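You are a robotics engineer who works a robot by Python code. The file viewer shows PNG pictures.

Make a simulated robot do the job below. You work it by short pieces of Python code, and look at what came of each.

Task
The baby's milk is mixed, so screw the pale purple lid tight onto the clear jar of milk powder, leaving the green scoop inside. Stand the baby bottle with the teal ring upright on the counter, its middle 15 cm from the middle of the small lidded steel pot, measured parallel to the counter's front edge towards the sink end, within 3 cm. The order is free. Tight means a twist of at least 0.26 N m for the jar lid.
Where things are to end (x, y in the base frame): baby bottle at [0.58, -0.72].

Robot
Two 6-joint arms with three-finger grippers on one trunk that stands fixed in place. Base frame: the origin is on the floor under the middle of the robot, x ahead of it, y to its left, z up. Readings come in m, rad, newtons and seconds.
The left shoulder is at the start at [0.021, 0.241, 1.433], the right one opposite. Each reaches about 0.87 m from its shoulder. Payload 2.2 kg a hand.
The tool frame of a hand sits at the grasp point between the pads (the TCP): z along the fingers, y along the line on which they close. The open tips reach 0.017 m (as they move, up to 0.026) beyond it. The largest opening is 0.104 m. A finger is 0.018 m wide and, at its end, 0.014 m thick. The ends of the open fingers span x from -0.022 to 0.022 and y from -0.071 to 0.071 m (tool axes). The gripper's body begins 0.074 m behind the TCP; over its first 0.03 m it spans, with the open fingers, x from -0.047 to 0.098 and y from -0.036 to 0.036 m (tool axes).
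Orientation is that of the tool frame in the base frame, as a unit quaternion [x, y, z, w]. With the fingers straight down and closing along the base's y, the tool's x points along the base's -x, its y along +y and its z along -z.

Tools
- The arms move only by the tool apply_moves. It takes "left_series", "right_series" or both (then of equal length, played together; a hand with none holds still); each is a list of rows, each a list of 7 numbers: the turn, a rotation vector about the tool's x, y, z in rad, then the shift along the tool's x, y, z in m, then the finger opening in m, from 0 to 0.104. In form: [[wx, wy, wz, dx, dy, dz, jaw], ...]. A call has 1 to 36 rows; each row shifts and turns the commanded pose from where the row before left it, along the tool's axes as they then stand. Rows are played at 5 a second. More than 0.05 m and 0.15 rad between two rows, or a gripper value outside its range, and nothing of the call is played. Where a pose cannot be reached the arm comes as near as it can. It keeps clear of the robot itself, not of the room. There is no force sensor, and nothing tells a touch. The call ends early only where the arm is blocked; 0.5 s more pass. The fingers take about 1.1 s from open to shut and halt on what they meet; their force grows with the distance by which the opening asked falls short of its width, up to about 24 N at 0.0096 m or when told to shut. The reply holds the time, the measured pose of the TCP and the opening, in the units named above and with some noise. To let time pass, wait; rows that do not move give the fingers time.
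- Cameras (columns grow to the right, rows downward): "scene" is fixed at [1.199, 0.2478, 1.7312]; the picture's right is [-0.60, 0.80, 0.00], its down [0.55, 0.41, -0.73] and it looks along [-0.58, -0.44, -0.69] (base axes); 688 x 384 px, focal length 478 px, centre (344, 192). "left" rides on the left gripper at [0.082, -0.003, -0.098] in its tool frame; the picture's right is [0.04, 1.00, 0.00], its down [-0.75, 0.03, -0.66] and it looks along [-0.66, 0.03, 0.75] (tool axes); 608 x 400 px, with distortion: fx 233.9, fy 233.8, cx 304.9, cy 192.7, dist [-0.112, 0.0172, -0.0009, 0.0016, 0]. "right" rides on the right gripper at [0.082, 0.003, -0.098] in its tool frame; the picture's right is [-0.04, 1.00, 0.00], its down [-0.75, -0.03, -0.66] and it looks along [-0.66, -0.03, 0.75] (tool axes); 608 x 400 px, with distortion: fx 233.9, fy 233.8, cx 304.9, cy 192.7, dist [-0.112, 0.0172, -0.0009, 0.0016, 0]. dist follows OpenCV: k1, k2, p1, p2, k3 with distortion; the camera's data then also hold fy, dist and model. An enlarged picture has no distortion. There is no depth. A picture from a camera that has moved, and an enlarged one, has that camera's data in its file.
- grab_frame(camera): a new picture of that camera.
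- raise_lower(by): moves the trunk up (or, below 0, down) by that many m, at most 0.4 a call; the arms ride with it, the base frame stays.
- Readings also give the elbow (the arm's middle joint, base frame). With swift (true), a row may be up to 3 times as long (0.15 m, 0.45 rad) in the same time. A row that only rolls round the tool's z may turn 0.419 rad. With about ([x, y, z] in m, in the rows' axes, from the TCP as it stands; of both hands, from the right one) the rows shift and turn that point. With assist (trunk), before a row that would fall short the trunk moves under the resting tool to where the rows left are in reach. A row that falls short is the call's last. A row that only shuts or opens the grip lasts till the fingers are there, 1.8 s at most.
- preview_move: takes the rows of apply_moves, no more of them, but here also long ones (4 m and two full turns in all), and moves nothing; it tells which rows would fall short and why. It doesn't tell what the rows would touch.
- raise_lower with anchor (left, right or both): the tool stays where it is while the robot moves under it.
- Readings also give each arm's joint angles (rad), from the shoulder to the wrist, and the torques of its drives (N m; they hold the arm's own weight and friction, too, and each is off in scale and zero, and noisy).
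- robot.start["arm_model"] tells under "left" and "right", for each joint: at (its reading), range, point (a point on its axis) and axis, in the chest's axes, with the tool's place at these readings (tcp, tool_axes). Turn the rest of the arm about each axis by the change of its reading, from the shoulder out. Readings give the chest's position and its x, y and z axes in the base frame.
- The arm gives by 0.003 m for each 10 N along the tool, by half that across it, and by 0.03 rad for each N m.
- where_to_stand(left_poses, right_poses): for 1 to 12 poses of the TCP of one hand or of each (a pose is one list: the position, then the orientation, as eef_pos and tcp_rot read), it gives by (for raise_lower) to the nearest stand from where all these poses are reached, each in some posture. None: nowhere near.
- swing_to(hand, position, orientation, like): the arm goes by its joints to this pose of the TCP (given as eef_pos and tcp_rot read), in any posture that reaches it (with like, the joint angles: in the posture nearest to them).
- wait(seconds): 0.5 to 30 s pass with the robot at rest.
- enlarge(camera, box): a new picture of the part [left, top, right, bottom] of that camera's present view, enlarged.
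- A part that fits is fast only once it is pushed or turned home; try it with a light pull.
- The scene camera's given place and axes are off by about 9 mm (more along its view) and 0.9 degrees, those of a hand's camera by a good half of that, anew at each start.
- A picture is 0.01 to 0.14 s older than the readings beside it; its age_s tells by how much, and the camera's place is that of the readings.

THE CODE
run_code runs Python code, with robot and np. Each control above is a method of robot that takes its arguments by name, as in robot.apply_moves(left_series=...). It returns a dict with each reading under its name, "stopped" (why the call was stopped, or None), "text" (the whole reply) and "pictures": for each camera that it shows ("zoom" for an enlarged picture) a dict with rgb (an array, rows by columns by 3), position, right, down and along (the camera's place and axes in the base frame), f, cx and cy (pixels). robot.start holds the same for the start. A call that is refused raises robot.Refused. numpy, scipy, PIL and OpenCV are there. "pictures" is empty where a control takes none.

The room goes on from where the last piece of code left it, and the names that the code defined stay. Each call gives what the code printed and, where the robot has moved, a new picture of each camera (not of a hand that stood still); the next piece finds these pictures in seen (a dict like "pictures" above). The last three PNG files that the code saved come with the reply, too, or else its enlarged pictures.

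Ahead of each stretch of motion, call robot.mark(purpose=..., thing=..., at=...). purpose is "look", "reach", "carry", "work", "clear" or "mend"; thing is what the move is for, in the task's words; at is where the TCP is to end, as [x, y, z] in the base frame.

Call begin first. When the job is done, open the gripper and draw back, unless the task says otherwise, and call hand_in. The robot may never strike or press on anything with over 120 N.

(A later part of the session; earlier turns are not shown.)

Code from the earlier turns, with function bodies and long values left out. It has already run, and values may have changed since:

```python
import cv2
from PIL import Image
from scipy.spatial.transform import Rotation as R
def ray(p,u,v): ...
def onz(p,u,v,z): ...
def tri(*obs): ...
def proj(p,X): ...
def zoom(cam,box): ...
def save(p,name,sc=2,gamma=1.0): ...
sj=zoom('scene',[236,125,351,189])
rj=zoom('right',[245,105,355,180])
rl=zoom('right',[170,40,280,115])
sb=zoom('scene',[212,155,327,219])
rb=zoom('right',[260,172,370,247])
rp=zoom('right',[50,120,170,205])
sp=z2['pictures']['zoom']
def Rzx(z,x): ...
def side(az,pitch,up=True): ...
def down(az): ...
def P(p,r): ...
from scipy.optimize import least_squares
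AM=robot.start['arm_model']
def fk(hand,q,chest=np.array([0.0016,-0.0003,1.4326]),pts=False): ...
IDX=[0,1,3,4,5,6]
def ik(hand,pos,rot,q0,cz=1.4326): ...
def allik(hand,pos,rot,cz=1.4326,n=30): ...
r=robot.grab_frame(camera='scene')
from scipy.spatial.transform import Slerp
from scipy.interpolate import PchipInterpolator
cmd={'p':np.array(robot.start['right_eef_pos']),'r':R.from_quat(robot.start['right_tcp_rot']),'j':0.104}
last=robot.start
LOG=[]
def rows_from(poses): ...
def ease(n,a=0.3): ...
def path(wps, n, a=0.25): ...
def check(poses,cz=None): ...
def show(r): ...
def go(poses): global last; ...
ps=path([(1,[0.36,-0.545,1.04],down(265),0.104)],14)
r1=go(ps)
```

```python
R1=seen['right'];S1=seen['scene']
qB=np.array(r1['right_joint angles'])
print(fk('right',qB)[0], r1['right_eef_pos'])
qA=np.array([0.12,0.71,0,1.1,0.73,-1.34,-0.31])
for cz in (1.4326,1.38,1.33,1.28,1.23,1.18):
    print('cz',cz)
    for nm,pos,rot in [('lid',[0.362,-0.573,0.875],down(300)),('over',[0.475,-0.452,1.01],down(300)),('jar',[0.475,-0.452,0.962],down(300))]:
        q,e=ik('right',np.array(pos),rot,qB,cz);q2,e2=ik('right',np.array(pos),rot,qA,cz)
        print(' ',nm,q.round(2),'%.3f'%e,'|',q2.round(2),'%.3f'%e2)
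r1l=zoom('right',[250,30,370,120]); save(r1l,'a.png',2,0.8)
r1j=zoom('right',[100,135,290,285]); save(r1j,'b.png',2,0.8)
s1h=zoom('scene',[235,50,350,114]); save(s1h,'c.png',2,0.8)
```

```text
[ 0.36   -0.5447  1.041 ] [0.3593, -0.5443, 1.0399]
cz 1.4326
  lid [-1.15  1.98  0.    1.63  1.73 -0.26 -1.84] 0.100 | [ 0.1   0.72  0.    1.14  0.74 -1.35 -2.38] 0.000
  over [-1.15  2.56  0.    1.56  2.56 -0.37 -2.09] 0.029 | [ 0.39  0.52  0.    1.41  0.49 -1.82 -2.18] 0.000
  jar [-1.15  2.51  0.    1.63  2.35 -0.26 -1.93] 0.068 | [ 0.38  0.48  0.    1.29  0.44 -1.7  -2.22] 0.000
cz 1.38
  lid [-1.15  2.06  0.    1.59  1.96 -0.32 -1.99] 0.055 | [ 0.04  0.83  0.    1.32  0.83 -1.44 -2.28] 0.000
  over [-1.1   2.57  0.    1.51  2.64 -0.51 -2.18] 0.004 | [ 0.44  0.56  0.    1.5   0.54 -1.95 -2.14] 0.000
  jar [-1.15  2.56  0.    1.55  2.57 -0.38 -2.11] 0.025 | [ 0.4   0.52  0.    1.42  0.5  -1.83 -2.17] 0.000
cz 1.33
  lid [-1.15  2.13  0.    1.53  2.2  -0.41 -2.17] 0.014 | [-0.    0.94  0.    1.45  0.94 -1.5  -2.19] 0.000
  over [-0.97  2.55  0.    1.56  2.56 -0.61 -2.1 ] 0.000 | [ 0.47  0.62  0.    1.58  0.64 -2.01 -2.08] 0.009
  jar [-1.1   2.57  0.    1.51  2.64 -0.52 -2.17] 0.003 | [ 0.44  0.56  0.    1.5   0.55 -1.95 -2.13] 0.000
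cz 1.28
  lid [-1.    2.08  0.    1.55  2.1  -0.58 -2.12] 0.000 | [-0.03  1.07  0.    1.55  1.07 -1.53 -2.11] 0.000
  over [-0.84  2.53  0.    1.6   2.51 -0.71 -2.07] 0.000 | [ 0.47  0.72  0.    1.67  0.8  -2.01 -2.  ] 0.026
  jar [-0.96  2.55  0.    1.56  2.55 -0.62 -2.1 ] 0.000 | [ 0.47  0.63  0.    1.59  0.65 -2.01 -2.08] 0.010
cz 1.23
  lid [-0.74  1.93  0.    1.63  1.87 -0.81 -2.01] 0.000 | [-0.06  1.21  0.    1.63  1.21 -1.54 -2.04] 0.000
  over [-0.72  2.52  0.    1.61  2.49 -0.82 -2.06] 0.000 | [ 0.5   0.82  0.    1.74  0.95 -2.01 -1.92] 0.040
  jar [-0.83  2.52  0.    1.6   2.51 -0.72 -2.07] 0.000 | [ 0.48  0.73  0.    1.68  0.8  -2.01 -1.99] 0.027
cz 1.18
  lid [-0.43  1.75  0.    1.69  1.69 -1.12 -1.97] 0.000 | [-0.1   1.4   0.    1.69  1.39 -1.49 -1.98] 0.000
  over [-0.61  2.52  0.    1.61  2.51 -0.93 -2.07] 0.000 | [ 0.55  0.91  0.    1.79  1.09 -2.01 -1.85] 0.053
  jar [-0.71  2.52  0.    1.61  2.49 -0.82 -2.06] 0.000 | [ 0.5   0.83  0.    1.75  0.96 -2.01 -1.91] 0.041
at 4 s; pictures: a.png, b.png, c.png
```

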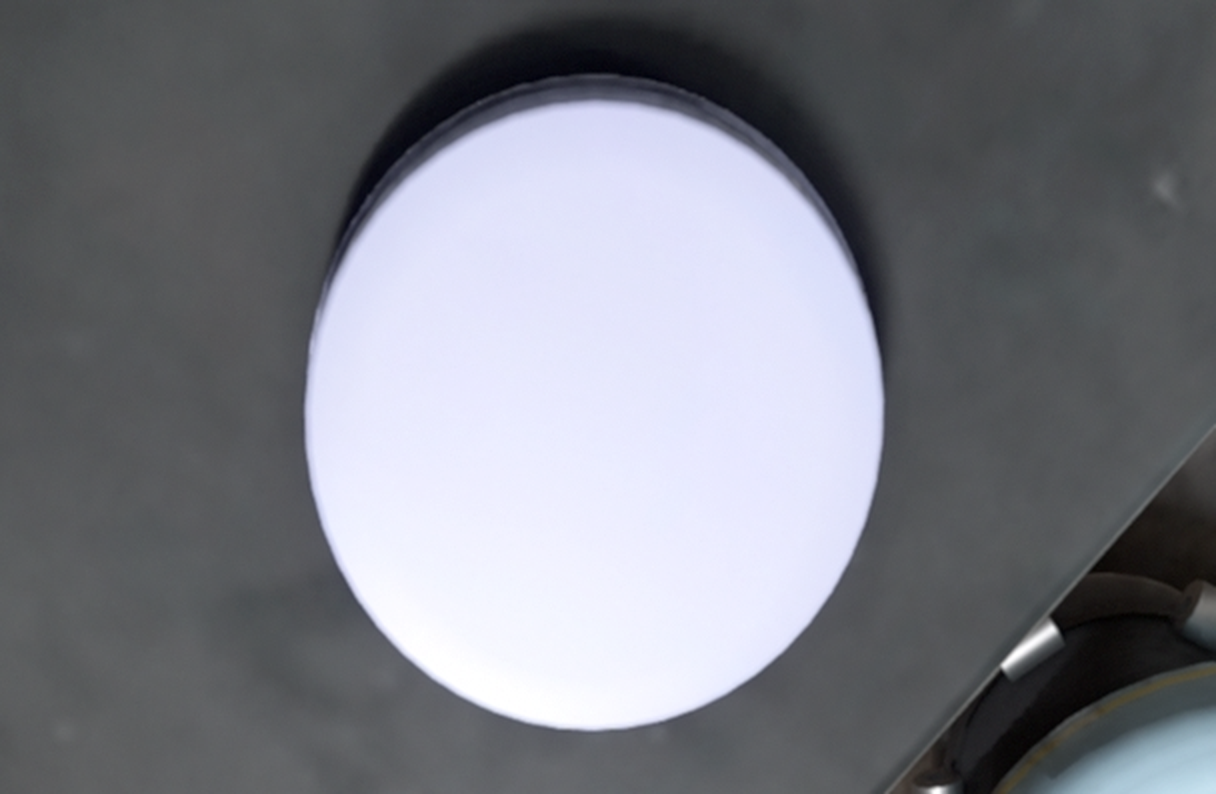

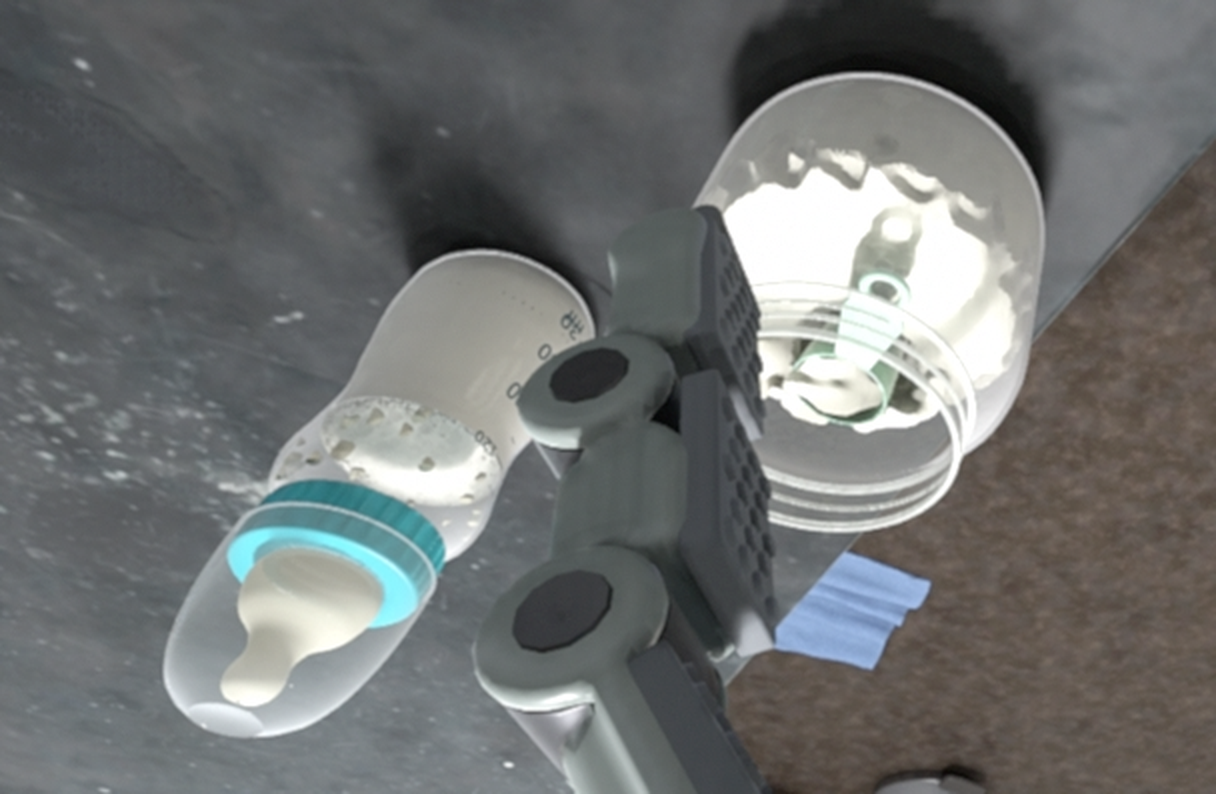

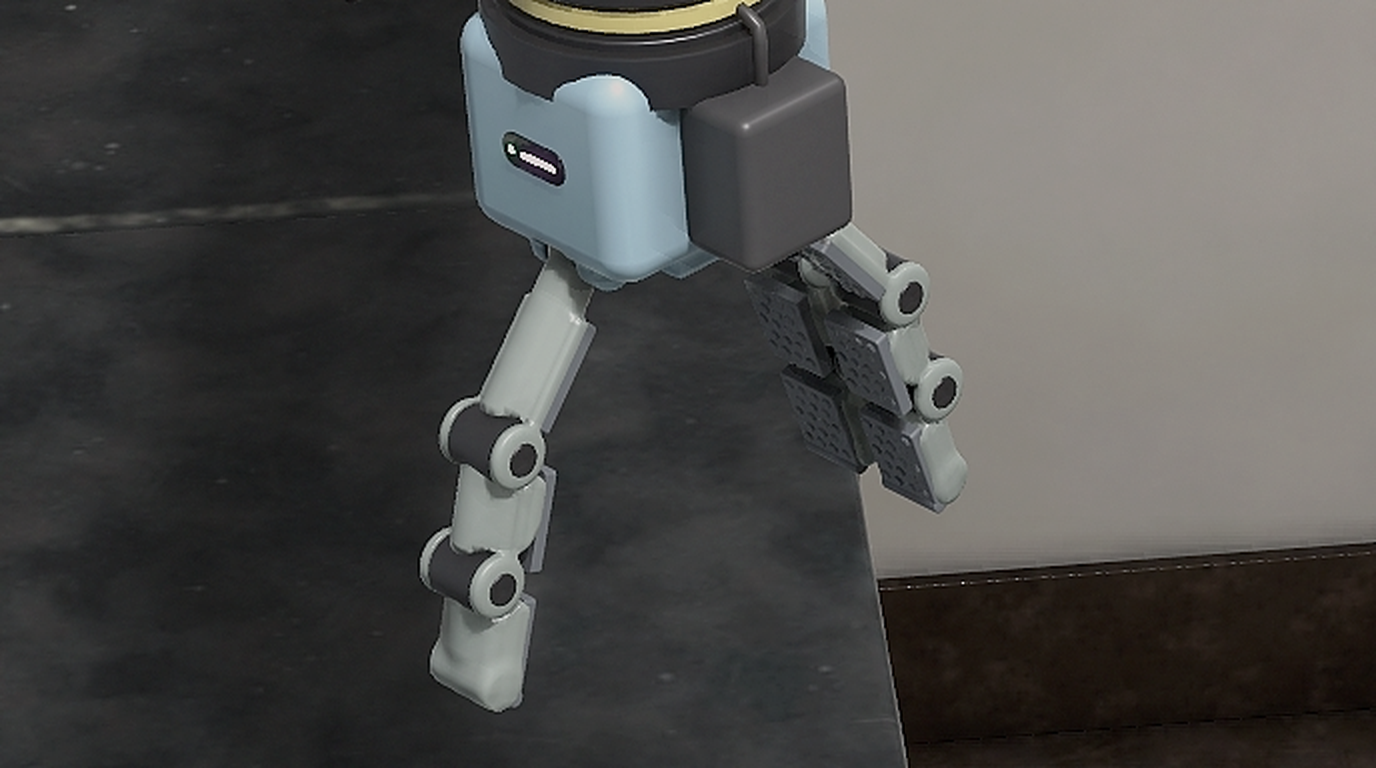

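```python
for zt in (0.97,1.0):
  qT,e=ik('right',np.array([0.36,-0.572,zt]),down(320),qA);print(qT,e)
  for t in np.linspace(0,1,11):
    p,r,pp=fk('right',qB+(qT-qB)*t,pts=True);print('%.1f'%t,p.round(3),r.apply([0,0,1]).round(2),r.apply([1,0,0]).round(2),pp[3].round(2))
```

```text
[-0.0075  0.9265  0.      1.4438  0.9313 -1.4875 -2.5451] 6.9111041140632425e-15
0.0 [ 0.36  -0.545  1.041] [ 0. -0. -1.] [-0.09 -1.    0.  ] [ 0.17 -0.54  1.51]
0.1 [ 0.356 -0.571  1.051] [ 0.02 -0.02 -1.  ] [ 0.01 -1.    0.02] [ 0.13 -0.56  1.5 ]
0.2 [ 0.349 -0.593  1.055] [ 0.04 -0.03 -1.  ] [ 0.1  -0.99  0.04] [ 0.1  -0.57  1.48]
0.3 [ 0.342 -0.611  1.055] [ 0.05 -0.05 -1.  ] [ 0.2  -0.98  0.06] [ 0.08 -0.58  1.45]
0.4 [ 0.335 -0.624  1.049] [ 0.06 -0.06 -1.  ] [ 0.28 -0.96  0.07] [ 0.05 -0.58  1.43]
0.5 [ 0.33  -0.631  1.04 ] [ 0.06 -0.06 -1.  ] [ 0.37 -0.93  0.08] [ 0.04 -0.58  1.39]
0.6 [ 0.328 -0.632  1.027] [ 0.05 -0.06 -1.  ] [ 0.45 -0.89  0.08] [ 0.03 -0.58  1.36]
0.7 [ 0.329 -0.626  1.013] [ 0.05 -0.05 -1.  ] [ 0.53 -0.84  0.07] [ 0.02 -0.57  1.33]
0.8 [ 0.335 -0.615  0.997] [ 0.03 -0.04 -1.  ] [ 0.61 -0.79  0.05] [ 0.02 -0.55  1.29]
0.9 [ 0.345 -0.596  0.982] [ 0.02 -0.02 -1.  ] [ 0.69 -0.72  0.03] [ 0.03 -0.54  1.26]
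1.0 [ 0.36  -0.572  0.97 ] [ 0.  0. -1.] [ 0.77 -0.64  0.  ] [ 0.05 -0.52  1.23]
[-0.0272  1.0014  0.      1.5109  1.0038 -1.5117 -2.4938] 3.5340307207435864e-15
0.0 [ 0.36  -0.545  1.041] [ 0. -0. -1.] [-0.09 -1.    0.  ] [ 0.17 -0.54  1.51]
0.1 [ 0.355 -0.567  1.051] [ 0.02 -0.02 -1.  ] [ 0.01 -1.    0.02] [ 0.14 -0.56  1.5 ]
0.2 [ 0.348 -0.586  1.057] [ 0.03 -0.03 -1.  ] [ 0.1  -0.99  0.03] [ 0.11 -0.57  1.48]
0.3 [ 0.342 -0.601  1.058] [ 0.03 -0.04 -1.  ] [ 0.2  -0.98  0.04] [ 0.08 -0.58  1.46]
0.4 [ 0.336 -0.612  1.055] [ 0.04 -0.04 -1.  ] [ 0.29 -0.96  0.05] [ 0.06 -0.58  1.44]
0.5 [ 0.332 -0.618  1.049] [ 0.04 -0.04 -1.  ] [ 0.37 -0.93  0.06] [ 0.04 -0.58  1.41]
0.6 [ 0.33  -0.619  1.04 ] [ 0.04 -0.04 -1.  ] [ 0.46 -0.89  0.06] [ 0.03 -0.58  1.37]
0.7 [ 0.332 -0.615  1.03 ] [ 0.03 -0.04 -1.  ] [ 0.54 -0.84  0.05] [ 0.03 -0.57  1.34]
0.8 [ 0.338 -0.606  1.019] [ 0.02 -0.03 -1.  ] [ 0.62 -0.78  0.04] [ 0.03 -0.56  1.31]
0.9 [ 0.347 -0.591  1.009] [ 0.01 -0.02 -1.  ] [ 0.7  -0.72  0.02] [ 0.03 -0.55  1.28]
1.0 [ 0.36  -0.572  1.   ] [-0. -0. -1.] [ 0.77 -0.64  0.  ] [ 0.05 -0.53  1.25]
at 4 s; pictures: none, as the robot has not moved
```

```python
tp=np.array([0.36,-0.572,0.955]);tr=down(325)
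qT,e=ik('right',tp,tr,qA);print(qT)
r2=robot.swing_to(hand='right',position=tp.tolist(),orientation=tr.as_quat().tolist(),like=qT.tolist())
cmd['p'],cmd['r']=tp,tr;last=r2;show(r2);print(r2['text'])
R2=robot.grab_frame(camera='right')['pictures']['right']
r2l=zoom('right',[225,35,385,175]); save(r2l,'a.png',2,0.8)
s2h=zoom('scene',[235,85,350,149]); save(s2h,'c.png',2,0.8)
save(R2,'b.png',2,0.7)
```

```text
[ 0.0036  0.8912  0.      1.4065  0.8975 -1.4717 -2.6588]
t 6.5 pos [0.3603, -0.573, 0.9546] dp [ 0.0003 -0.001  -0.0004] drot [-0.0025 -0.0013 -0.0004] az -35.0 w 0.1041 stopped None
   q [0.002, 0.895, 0.0, 1.414, 0.899, -1.47, -2.653] tau [10.72, 16.25, -0.51, 3.89, -0.01, -0.04, -0.06] chest [0.0008, -0.0008, 1.4313]
t: 6.5
left_eef_pos: [0.6145, 0.2394, 1.0713]
left_tcp_rot: [0.001, 1.0, 0.001, 0.0]
left_gripper_width: 0.1042
left_joint angles: [0.86, 0.0, 0.0, 0.977, 0.0, -1.834, 0.0]
left_joint torques: [12.95, 1.42, 0.66, 5.99, 0.22, 0.16, 0.0]
left_elbow: [0.2997, 0.2407, 1.2281]
right_eef_pos: [0.3603, -0.573, 0.9546]
right_tcp_rot: [0.954, -0.301, 0.001, 0.001]
right_gripper_width: 0.1041
right_joint angles: [0.002, 0.895, 0.0, 1.414, 0.899, -1.47, -2.653]
right_joint torques: [10.72, 16.25, -0.51, 3.89, -0.01, -0.04, -0.06]
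right_elbow: [0.0518, -0.5096, 1.216]
trunk travel left (down, up): [-0.625, 0.117]
chest position: [0.0008, -0.0008, 1.4313]
chest axes: [[1.0, 0.0, -0.0032], [0.0, 1.0, 0.0002], [0.0032, -0.0002, 1.0]]
at 8 s; pictures: scene, right, a.png, c.png, b.png
```

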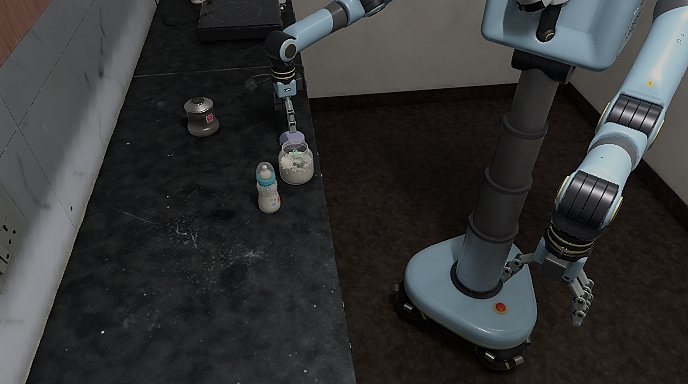

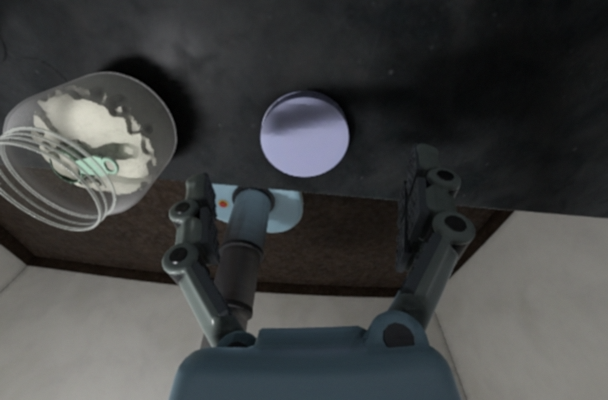

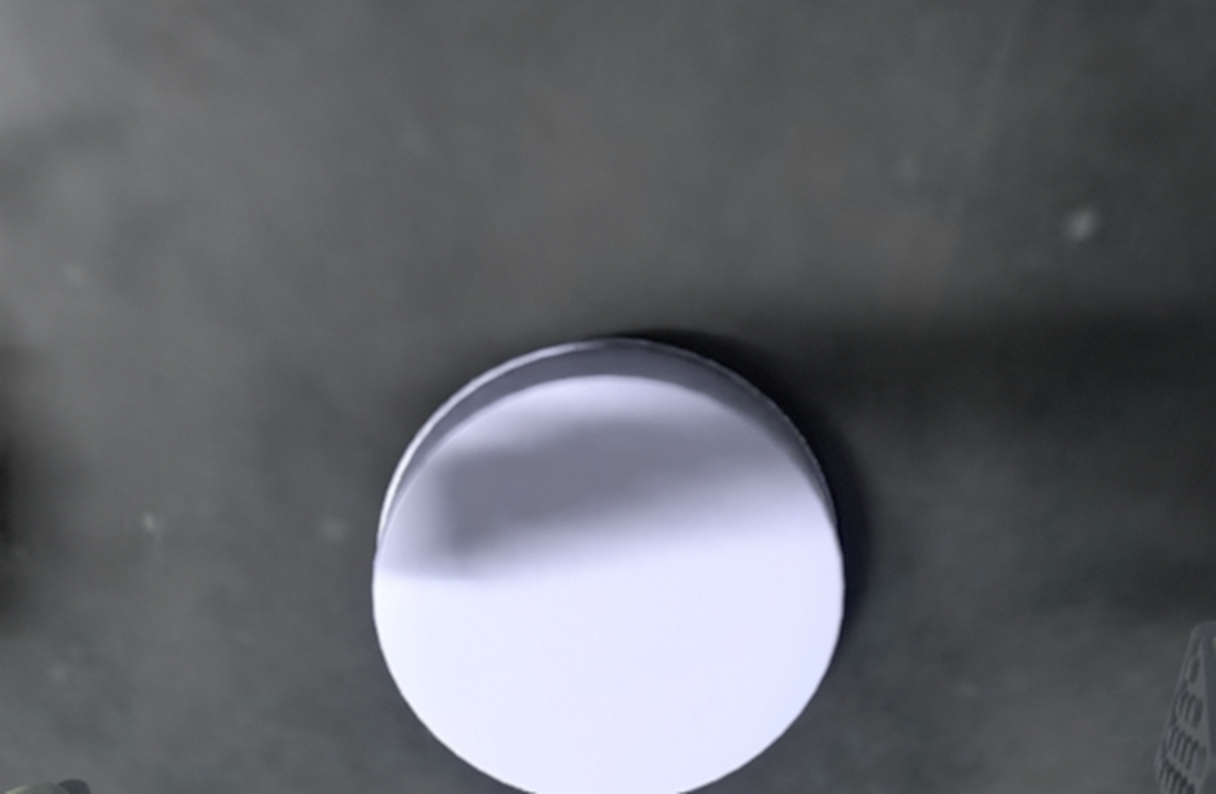

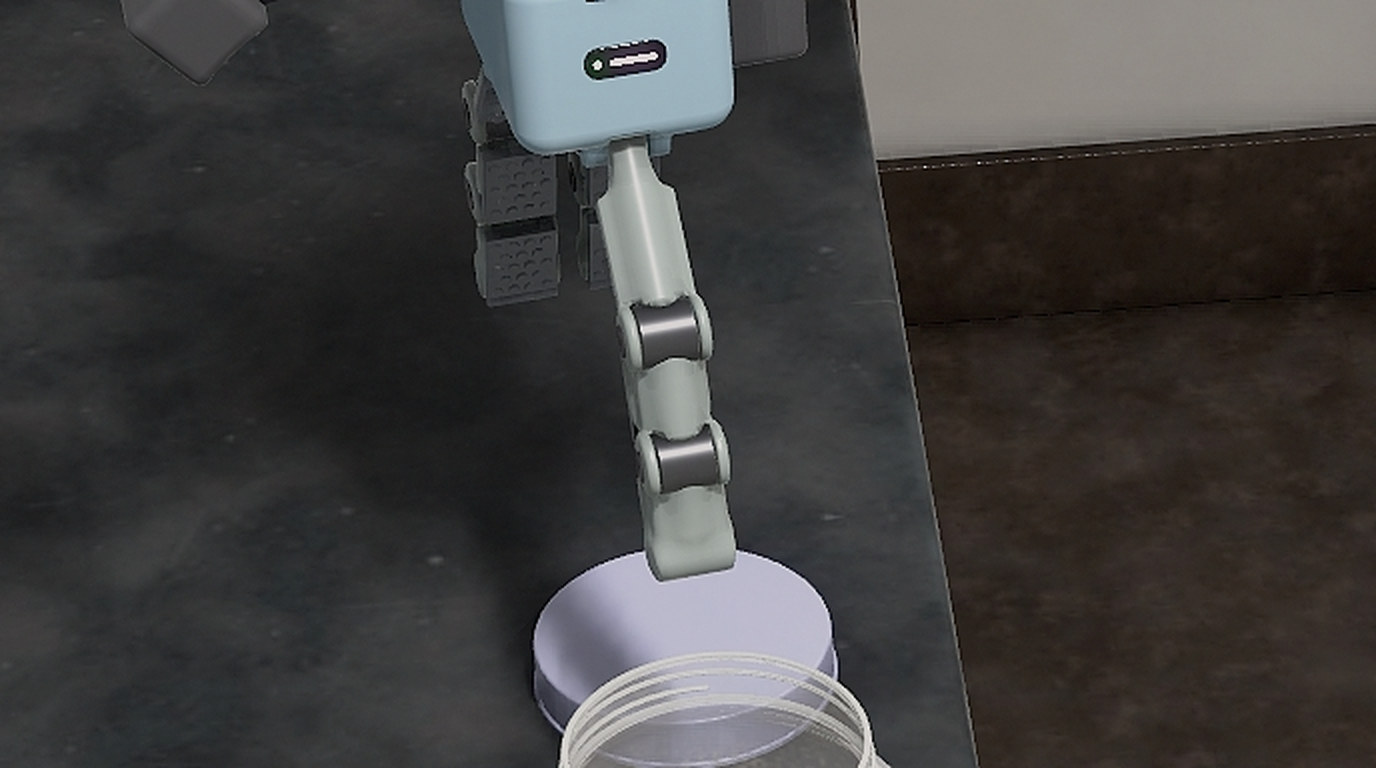

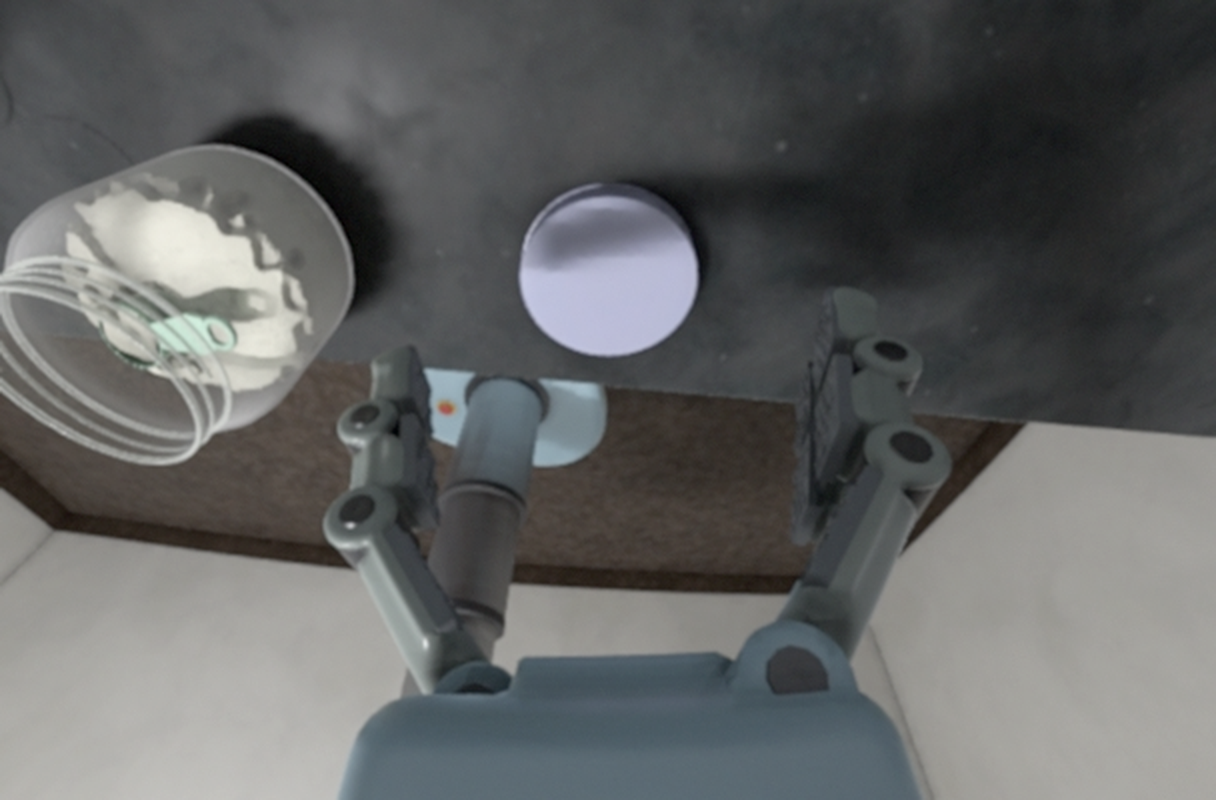

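```python
r2j=zoom('right',[0,100,160,240]); save(r2j,'a.png',2,0.8)
r2l=zoom('right',[235,60,400,190]); save(r2l,'b.png',2,0.8)
r2f=zoom('right',[150,130,490,290]); save(r2f,'c.png',2,0.7)
for p in (r2j,r2l,r2f,R2): print({k:v for k,v in p.items() if k!='rgb'})
```

```text
{'position': array([ 0.4233, -0.6214,  1.0534]), 'right': array([-0.6056, -0.7957,  0.0005]), 'down': array([-0.6012,  0.4579,  0.6549]), 'along': array([-0.5213,  0.3964, -0.7557]), 'f': 542.1, 'cx': 913.7, 'cy': 261.3, 'age_s': 0.116}
{'position': array([ 0.4233, -0.6214,  1.0534]), 'right': array([-0.6056, -0.7957,  0.0005]), 'down': array([-0.6012,  0.4579,  0.6549]), 'along': array([-0.5213,  0.3964, -0.7557]), 'f': 675.6, 'cx': 265.4, 'cy': 404.5, 'age_s': 0.116}
{'position': array([ 0.4233, -0.6214,  1.0534]), 'right': array([-0.6056, -0.7957,  0.0005]), 'down': array([-0.6012,  0.4579,  0.6549]), 'along': array([-0.5213,  0.3964, -0.7557]), 'f': 383.7, 'cx': 274.9, 'cy': 166.0, 'age_s': 0.116}
{'position': array([ 0.4235, -0.6214,  1.0533]), 'right': array([-0.6054, -0.7959,  0.0003]), 'down': array([-0.6015,  0.4577,  0.6548]), 'along': array([-0.5213,  0.3962, -0.7558]), 'f': 233.9, 'cx': 304.9, 'cy': 192.7, 'fy': 233.8, 'dist': array([-0.112 ,  0.0172, -0.0009,  0.0016,  0.    ]), 'model': 'radial', 'age_s': 0.116}
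at 8 s; pictures: a.png, b.png, c.png
```

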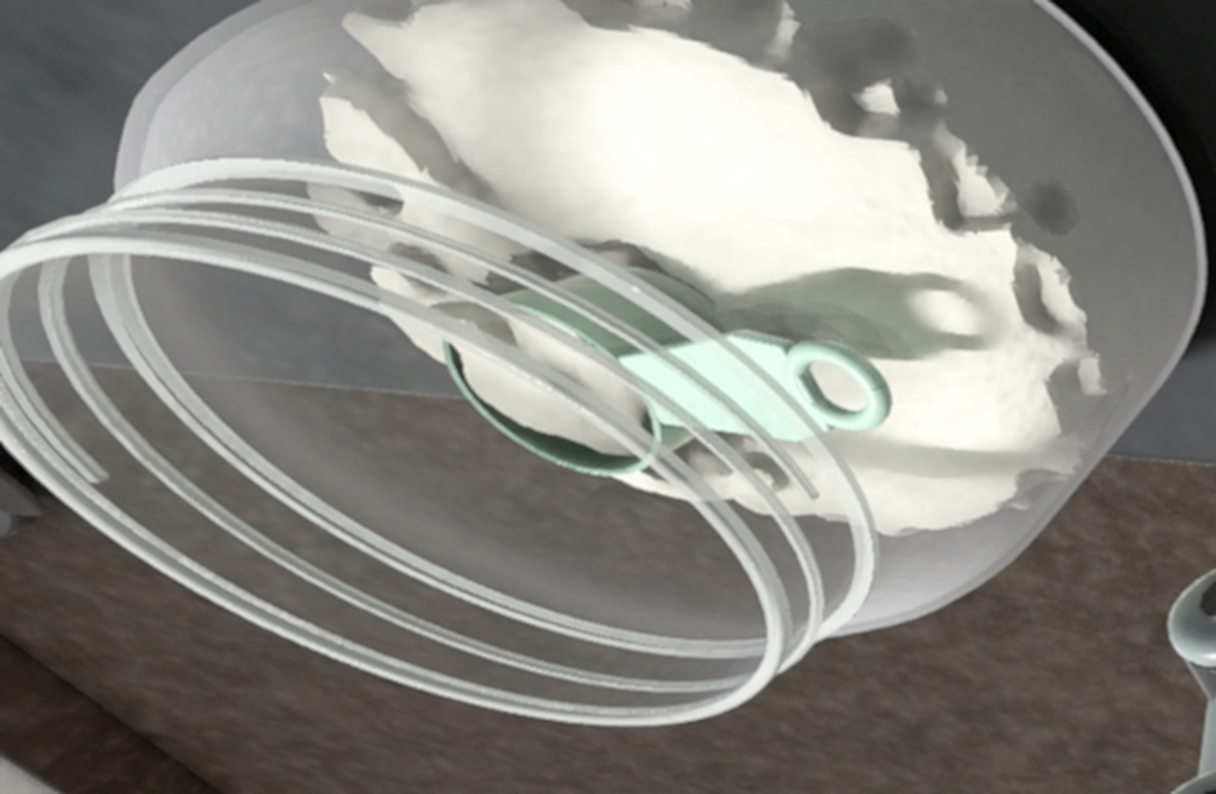

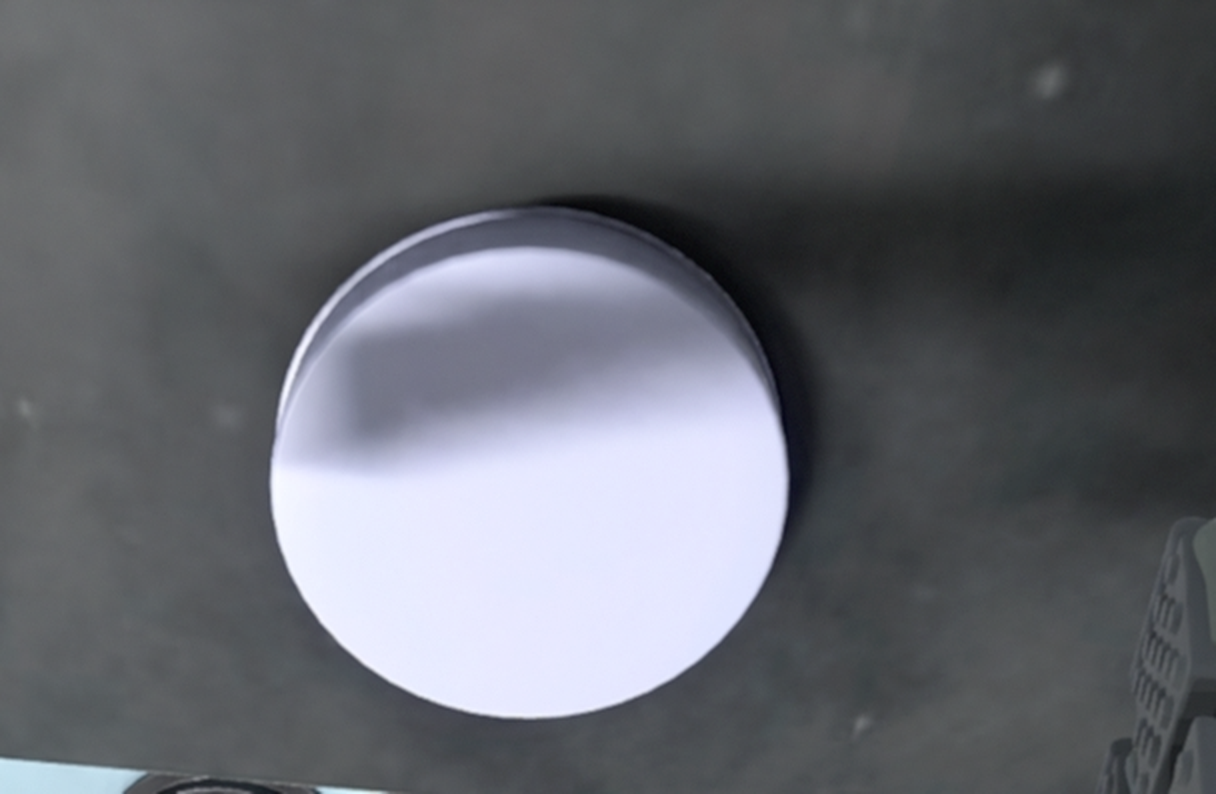

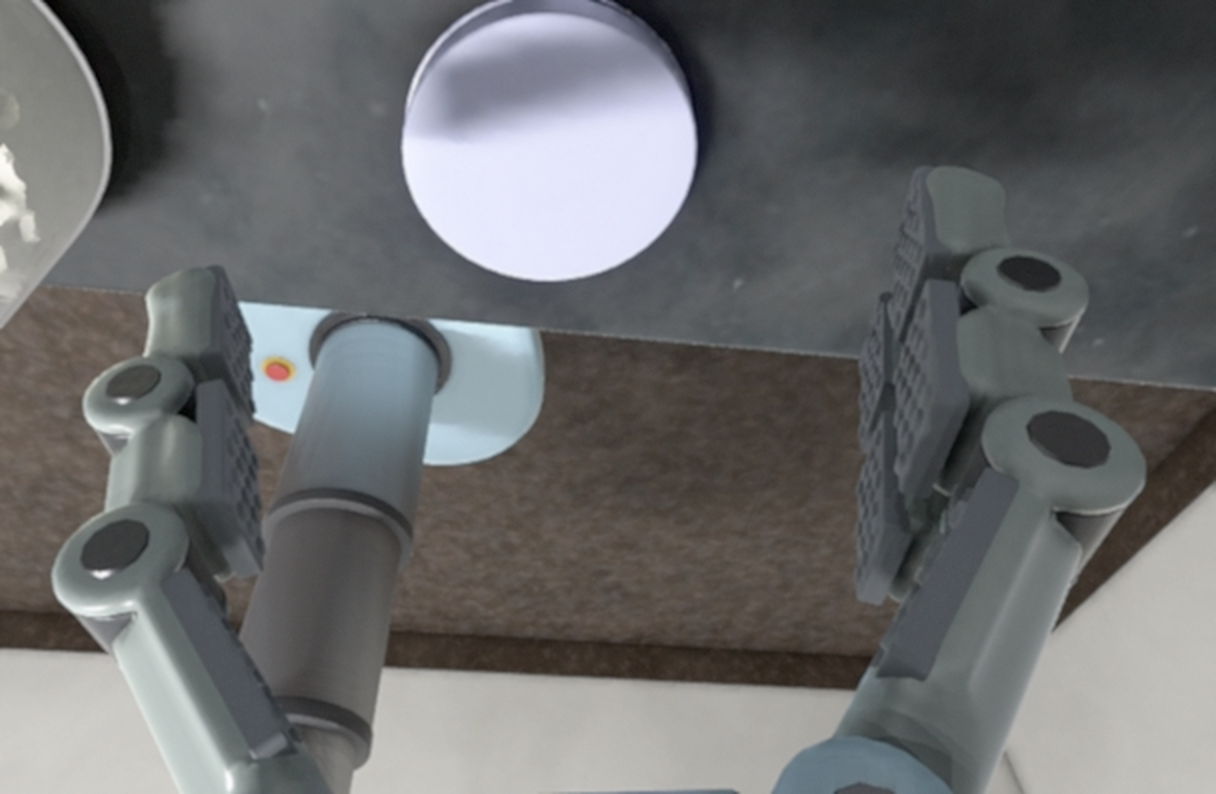

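```python
from scipy.ndimage import map_coordinates, gaussian_filter
CAL={'s':np.zeros(6),'h':np.zeros(6)}
def cor(p,cal=None):
    cal=cal or CAL
    k='s' if abs(p['position'][2]-1.7312)<1e-3 else 'h'
    M=np.stack([p['right'],p['down'],p['along']],1);U,_,V=np.linalg.svd(M);M=U@V
    e=cal[k];q=dict(p);q['position']=np.array(p['position'])+M@e[:3];M2=M@R.from_rotvec(e[3:]).as_matrix()
    q['right'],q['down'],q['along']=M2.T;return q
h=lambda u,v:(u/2,v/2)
PT={'speck':[(sj,*h(956,604)),(rj,*h(805,110))],
'ring':[(sj,*h(708,314)),(rj,*h(462,388)),(r1j,*h(884,288)),(r2j,*h(838,385))],
'speck2':[(sj,*h(423,81)),(rl,*h(177,443)),(r1l,*h(1165,188)),(r2l,*h(1049,80))],
'captop':[(sb,*h(622,111)),(rb,*h(606,676)),(r1j,*h(224,720))],
'pot':[(sp,296,117),(rp,*h(475,543))],
's1':[(sp,185,328),(rp,*h(1122,724))],'s2':[(sp,199,326),(rp,*h(1128,703))],'s3':[(sp,203,315),(rp,*h(1085,679))],
's4':[(sb,*h(139,607)),(rb,*h(167,396)),(r1j,*h(82,65))],
's6':[(s2h,*h(831,517)),(r2l,*h(862,723))],
}
ONC=['speck','speck2','s1','s2','s3','s4','s6']
CIR={'lidtop':[(rl,[h(*a) for a in [(397,360),(420,265),(665,651),(740,635),(560,625),(470,550),(835,480),(565,182)]]),
 (r1l,[h(*a) for a in [(305,420),(595,731),(885,420),(595,100)]]),(r2l,[h(*a) for a in [(271,480),(530,718),(789,480),(530,248)]]),(sj,[h(*a) for a in [(522,165),(680,68),(820,150)]])],
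 'rim':[(sj,[h(*a) for a in [(553,275),(715,176),(857,262),(700,364)]]),(rj,[h(*a) for a in [(353,560),(570,381),(789,560),(570,754)]]),(r1j,[h(*a) for a in [(957,450),(830,528),(780,335)]]),
  (r2j,[h(*a) for a in [(100,245),(400,310),(600,420),(775,630),(640,719),(400,672),(200,575),(50,465)]])]}
def toolpose(r): return np.array(r['right_eef_pos']),R.from_quat(r['right_tcp_rot'])
TP=[(s2h,r2,[0.022,0.052,0.017],*h(490,305)),(s2h,r2,[0.004,0.052,0.017],*h(557,295)),(r2f,r2,[0.022,0.052,0.017],*h(922,168)),(r2f,r2,[0.009,-0.052,0.017],*h(218,267)),
    (s1h,r1,[-0.022,0.052,0.017],*h(938,513))]
def circ(c,n=720):
    a=np.linspace(0,2*np.pi,n,endpoint=False);return np.stack([c[0]+c[3]*np.cos(a),c[1]+c[3]*np.sin(a),np.full(n,c[2])],1)
def cres(p,pts,c):
    out=[]
    for u,v in pts:
        o,d=ray(p,u,v);t=(c[2]-o[2])/d[2];X=o+d*t;n=np.r_[X[:2]-c[:2],0];rr=np.linalg.norm(n);n/=rr
        tg=np.array([-n[1],n[0],0]);m=np.cross(tg,d);m/=np.linalg.norm(m)
        out.append((rr-c[3])*abs(n@m)/t*p['f'])
    return np.array(out)
def bundle(C0,wt=1.0,verbose=True):
    names=list(PT);cn=list(CIR)
    views=[]
    def vid(p):
        if abs(p['position'][2]-1.7312)<1e-3: return None
        for i,v in enumerate(views):
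            if np.linalg.norm(v-p['position'])<0.001: return i
        views.append(np.array(p['position']));return len(views)-1
    for n in names:
        for o in PT[n]: vid(o[0])
    for n in cn:
        for o in CIR[n]: vid(o[0])
    nv=len(views)
    x0=np.r_[CAL['s'],CAL['h'],0.85,np.concatenate([tri(*[(cor(p),u,v) for p,u,v in PT[n]])[0] for n in names]),np.concatenate([C0[n] for n in cn]),np.zeros(6*nv)]
    def f(x,lab=None):
        cal={'s':x[:6],'h':x[6:12]};zc=x[12];res=[x[:3]/0.007,x[3:6]/0.012,x[6:9]/0.004,x[9:12]/0.007];k=13
        ve=x[len(x)-6*nv:].reshape(nv,6);res+= [(ve[:,:3]/0.0003).ravel(),(ve[:,3:]/0.0007).ravel()]
        def cc(p):
            i=vid(p)
            return cor(p,cal if i is None else {'h':cal['h']+ve[i]})
        for n in names:
            X=x[k:k+3];k+=3
            for p,u,v in PT[n]:
                e=(proj(cc(p),X)[0]-[u,v]);res.append(e/1.0)
                if lab is not None: lab.append((n,e.round(1)))
            if n in ONC: res.append([(X[2]-zc)/0.0003])
        for n in cn:
            c=x[k:k+4];k+=4
            for p,pts in CIR[n]:
                e=cres(cc(p),pts,c);res.append(e/(0.7*max(1,np.sqrt(len(pts)/10))))
                if lab is not None: lab.append((n,e.round(1) if len(e)<10 else ('rms',e.std().round(2),e.mean().round(2))))
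        for p,r,X,u,v in TP:
            tp_,tr_=toolpose(r);Xw=tp_+tr_.apply(X);q=cc(p);e=(proj(q,Xw)[0]-[u,v])*np.linalg.norm(Xw-q['position'])/q['f'];res.append(e/0.0012*wt)
            if lab is not None: lab.append(('tool mm',(e*1000).round(1)))
        return np.concatenate(res)
    s=least_squares(f,x0,loss='soft_l1',f_scale=2,x_scale=0.001);x=s.x;lab=[];f(x,lab)
    sd=np.sqrt(np.diag(np.linalg.inv(s.jac.T@s.jac)))
    CAL['s'],CAL['h']=x[:6].copy(),x[6:12].copy()
    if verbose:
        for l in lab: print(l)
    print('cal',CAL,'zc',x[12],sd[12]);k=13;out={}
    for n in names: out[n]=x[k:k+3];print(n,x[k:k+3],sd[k:k+3]);k+=3
    for n in cn: out[n]=x[k:k+4];print(n,x[k:k+4],sd[k:k+4]);k+=4
    out['zc']=x[12];return out
G=bundle({'lidtop':[0.362,-0.573,0.865,0.038],'rim':[0.475,-0.452,0.955,0.034]})
```

```text
('speck', array([0.5, 0.1]))
('speck', array([-0.3,  0.2]))
('ring', array([-0.9,  0.5]))
('ring', array([-0.2,  0.1]))
('ring', array([0.8, 1.2]))
('ring', array([ 0.2, -0. ]))
('speck2', array([2.3, 0.1]))
('speck2', array([ 1.5, -0.9]))
('speck2', array([-338.4, -310.6]))
('speck2', array([-1.3,  5.2]))
('captop', array([-0.1,  0.1]))
('captop', array([-0.2,  0.2]))
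('captop', array([0.3, 0.1]))
('pot', array([-0., -0.]))
('pot', array([ 0., -0.]))
('s1', array([0., 0.]))
('s1', array([-0.,  0.]))
('s2', array([ 0. , -0.4]))
('s2', array([0.1, 0.1]))
('s3', array([-0.1, -0.3]))
('s3', array([0.1, 0. ]))
('s4', array([-0.3,  0.1]))
('s4', array([0.1, 0.5]))
('s4', array([ 0.7, -0.4]))
('s6', array([-0.6,  0.1]))
('s6', array([-0. ,  0.5]))
('lidtop', array([-0.6, -0.1,  0.1, -0.1,  0.6, -0.6, -0.6,  0.2]))
('lidtop', array([ 1.1, -0.9,  0.3,  1.3]))
('lidtop', array([ 0.6,  0.3, -0.5, -1. ]))
('lidtop', array([-0.4, -0.2,  0.2]))
('rim', array([ 0.8,  0.6, -0.2,  0.6]))
('rim', array([0. , 0. , 0.1, 0.3]))
('rim', array([-0.2,  0.1, -0.8]))
('rim', array([-0.4,  0.2, -0.6,  0. ,  0.7, -0.2, -1.3, -1. ]))
('tool mm', array([-0.7,  0.9]))
('tool mm', array([0.3, 0.3]))
('tool mm', array([-6.9,  1.3]))
('tool mm', array([7.6, 0.3]))
('tool mm', array([-5.1, -1.9]))
cal {'s': array([ 0.0084, -0.0024,  0.0028,  0.0039,  0.007 , -0.0011]), 'h': array([-0.0029, -0.0087,  0.002 ,  0.0077,  0.0033,  0.0097])} zc 0.8548179371610766 0.000997420505765125
speck [ 0.4305 -0.4102  0.8548] [0.0006 0.0005 0.001 ]
ring [ 0.4458 -0.4685  0.922 ] [0.0004 0.0005 0.0009]
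speck2 [ 0.354  -0.6502  0.8549] [0.0007 0.0006 0.001 ]
captop [ 0.5993 -0.426   0.9989] [0.0008 0.0009 0.0009]
pot [ 0.4727 -0.8248  0.9599] [0.0013 0.0013 0.0012]
s1 [ 0.6221 -0.8084  0.8548] [0.0014 0.0015 0.001 ]
s2 [ 0.6137 -0.8025  0.8548] [0.0013 0.0015 0.001 ]
s3 [ 0.6034 -0.8109  0.8548] [0.0014 0.0015 0.001 ]
s4 [ 0.6687 -0.5254  0.8549] [0.0008 0.0012 0.001 ]
s6 [ 0.2781 -0.5822  0.8548] [0.0007 0.0006 0.001 ]
lidtop [ 0.3532 -0.5659  0.8686  0.0374] [0.0004 0.0003 0.0009 0.0001]
rim [ 0.4622 -0.4515  0.9535  0.0334] [0.0005 0.0005 0.0008 0.0001]
at 8 s; pictures: none, as the robot has not moved
```

```python
PT['speck2'].pop(2);PT['s6'].append((r1l,*h(1165,188)))
TP=[(s2h,r2,[0.022,0.058,0.017],*h(490,305)),(s2h,r2,[0.004,0.058,0.017],*h(557,295)),(r2f,r2,[0.022,0.058,0.017],*h(922,168)),(r2f,r2,[0.009,-0.058,0.017],*h(218,267)),
    (s1h,r1,[-0.022,0.058,0.017],*h(938,513))]
def gray(p): return gaussian_filter(np.asarray(p['rgb'],float).mean(2),0.6)
def edges(p,c,n=48,w=3.0,mode='edge',thr=8,arc=None):
    g=gray(p);q=cor(p);A=proj(q,circ(c,n));B=proj(q,circ([c[0],c[1],c[2],c[3]*1.0],n*20))[1::20];out=[];cen=A.mean(0)
    for i,(a,b) in enumerate(zip(A,B)):
        if arc is not None and not arc(i*360/n): continue
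        t=(b-a)/np.linalg.norm(b-a);nn=np.array([t[1],-t[0]]);nn*=np.sign(nn@(a-cen))
        s=np.arange(-w,w+.01,0.1);pts=a+s[:,None]*nn
        if pts.min()<2 or pts[:,0].max()>g.shape[1]-2 or pts[:,1].max()>g.shape[0]-2: continue
        v=map_coordinates(g,[pts[:,1]-.5,pts[:,0]-.5],order=3)
        sc=-np.gradient(v,0.1) if mode=='edge' else v-v.min()
        k=sc.argmax()
        if 1<k<len(s)-2 and sc[k]>thr: out.append(tuple(pts[k]))
    return out
def overlay(p,cs,name,pts=(),sc=2,gamma=0.8):
    a=(255*(np.asarray(p['rgb'])/255.)**gamma).astype(np.uint8);a=cv2.resize(a,None,fx=sc,fy=sc,interpolation=cv2.INTER_CUBIC)
    for c in cs:
        for u,v in proj(cor(p),circ(c,90)): 
            if abs(u)<3000 and abs(v)<3000: cv2.circle(a,(int(u*sc),int(v*sc)),1,(255,0,0),-1)
    for u,v in pts: cv2.circle(a,(int(u*sc),int(v*sc)),2,(0,160,0),-1)
    Image.fromarray(a).save(name)
G=bundle(G,verbose=False)
CIR['lidtop']=[(p,edges(p,G['lidtop'])) for p in (rl,r1l,r2l,sj)]
G=bundle(G,wt=0.7)
overlay(r2j,[G['rim']],'a.png');overlay(sj,[G['rim'],G['lidtop'],[*G['lidtop'][:2],G['zc'],0.0385]],'b.png');overlay(r2l,[G['lidtop'],[*G['lidtop'][:2],G['zc'],0.0385]],'c.png',CIR['lidtop'][2][1])
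```

```text
cal {'s': array([ 0.0108, -0.0039, -0.0032,  0.0038,  0.0054, -0.0011]), 'h': array([-0.0021, -0.0074, -0.0002,  0.0068,  0.0015,  0.009 ])} zc 0.8570385265499728 0.0009228387123561944
speck [ 0.4306 -0.4103  0.857 ] [0.0006 0.0005 0.0009]
ring [ 0.4459 -0.4686  0.9245] [0.0004 0.0004 0.0008]
speck2 [ 0.3546 -0.6518  0.857 ] [0.0006 0.0005 0.0009]
captop [ 0.5996 -0.426   1.0015] [0.0008 0.0009 0.0009]
pot [ 0.4731 -0.8262  0.9626] [0.0013 0.0013 0.0011]
s1 [ 0.6231 -0.8101  0.8571] [0.0013 0.0014 0.001 ]
s2 [ 0.6147 -0.8041  0.857 ] [0.0013 0.0014 0.001 ]
s3 [ 0.6043 -0.8125  0.857 ] [0.0013 0.0014 0.001 ]
s4 [ 0.6695 -0.5257  0.8571] [0.0008 0.0012 0.0009]
s6 [ 0.2779 -0.5829  0.857 ] [0.0006 0.0005 0.0009]
lidtop [ 0.3531 -0.5663  0.8712  0.0374] [0.0004 0.0003 0.0009 0.0001]
rim [ 0.4623 -0.4516  0.956   0.0335] [0.0005 0.0004 0.0008 0.0001]
('speck', array([0.1, 0.1]))
('speck', array([-0.1,  0. ]))
('ring', array([-1. ,  0.5]))
('ring', array([-0. ,  0.1]))
('ring', array([0.2, 0.9]))
('ring', array([0.3, 0.2]))
('speck2', array([0.2, 0.4]))
('speck2', array([-0.1,  0.7]))
('speck2', array([0.4, 0.4]))
('captop', array([-0.1,  0. ]))
('captop', array([-0.1,  0.3]))
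('captop', array([ 0.3, -0.1]))
('pot', array([0., 0.]))
('pot', array([-0.,  0.]))
('s1', array([-0.1,  0.1]))
('s1', array([-0. , -0.2]))
('s2', array([-0.1, -0.3]))
('s2', array([ 0.2, -0.1]))
('s3', array([-0.2, -0.2]))
('s3', array([ 0.2, -0.2]))
('s4', array([-0.1,  0.1]))
('s4', array([0.4, 0.3]))
('s4', array([ 0.4, -0.9]))
('s6', array([-0.5,  0. ]))
('s6', array([-0.2,  0.5]))
('s6', array([-0. , -0.1]))
('lidtop', ('rms', np.float64(0.19), np.float64(0.06)))
('lidtop', ('rms', np.float64(0.35), np.float64(-0.04)))
('lidtop', ('rms', np.float64(0.6), np.float64(-0.04)))
('lidtop', ('rms', np.float64(0.47), np.float64(0.07)))
('rim', array([ 0.6,  0.5, -0.1,  0.6]))
('rim', array([-0.1, -0. , -0.2,  0. ]))
('rim', array([ 0.2,  0.2, -1.1]))
('rim', array([-0. ,  0.4, -0.5, -0.1,  0.7, -0. , -1. , -0.6]))
('tool mm', array([-1.6,  0.1]))
('tool mm', array([-0.7, -0.4]))
('tool mm', array([-2.3, -0.2]))
('tool mm', array([ 1.8, -0.9]))
('tool mm', array([-0.9, -1.6]))
cal {'s': array([ 0.0093, -0.0045, -0.0035,  0.0032,  0.0065, -0.0002]), 'h': array([-0.002 , -0.0071, -0.0003,  0.0074,  0.001 ,  0.01  ])} zc 0.8569472033499228 0.0011446164088596896
speck [ 0.4306 -0.4103  0.857 ] [0.0006 0.0005 0.0011]
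ring [ 0.4459 -0.4686  0.9245] [0.0004 0.0004 0.0011]
speck2 [ 0.3544 -0.6518  0.8569] [0.0007 0.0005 0.0012]
captop [ 0.5996 -0.4262  1.0016] [0.0008 0.0009 0.0011]
pot [ 0.4726 -0.8262  0.9626] [0.0014 0.0013 0.0013]
s1 [ 0.6226 -0.8102  0.857 ] [0.0014 0.0015 0.0012]
s2 [ 0.6142 -0.8042  0.8569] [0.0014 0.0014 0.0012]
s3 [ 0.6038 -0.8127  0.8569] [0.0014 0.0014 0.0012]
s4 [ 0.6694 -0.526   0.857 ] [0.0008 0.0012 0.0012]
s6 [ 0.2776 -0.5826  0.8569] [0.0006 0.0006 0.0012]
lidtop [ 0.353  -0.5661  0.871   0.0374] [0.0004 0.0003 0.0011 0.0001]
rim [ 0.4623 -0.4515  0.9561  0.0335] [0.0004 0.0004 0.001  0.0001]
at 8 s; pictures: a.png, b.png, c.png
```

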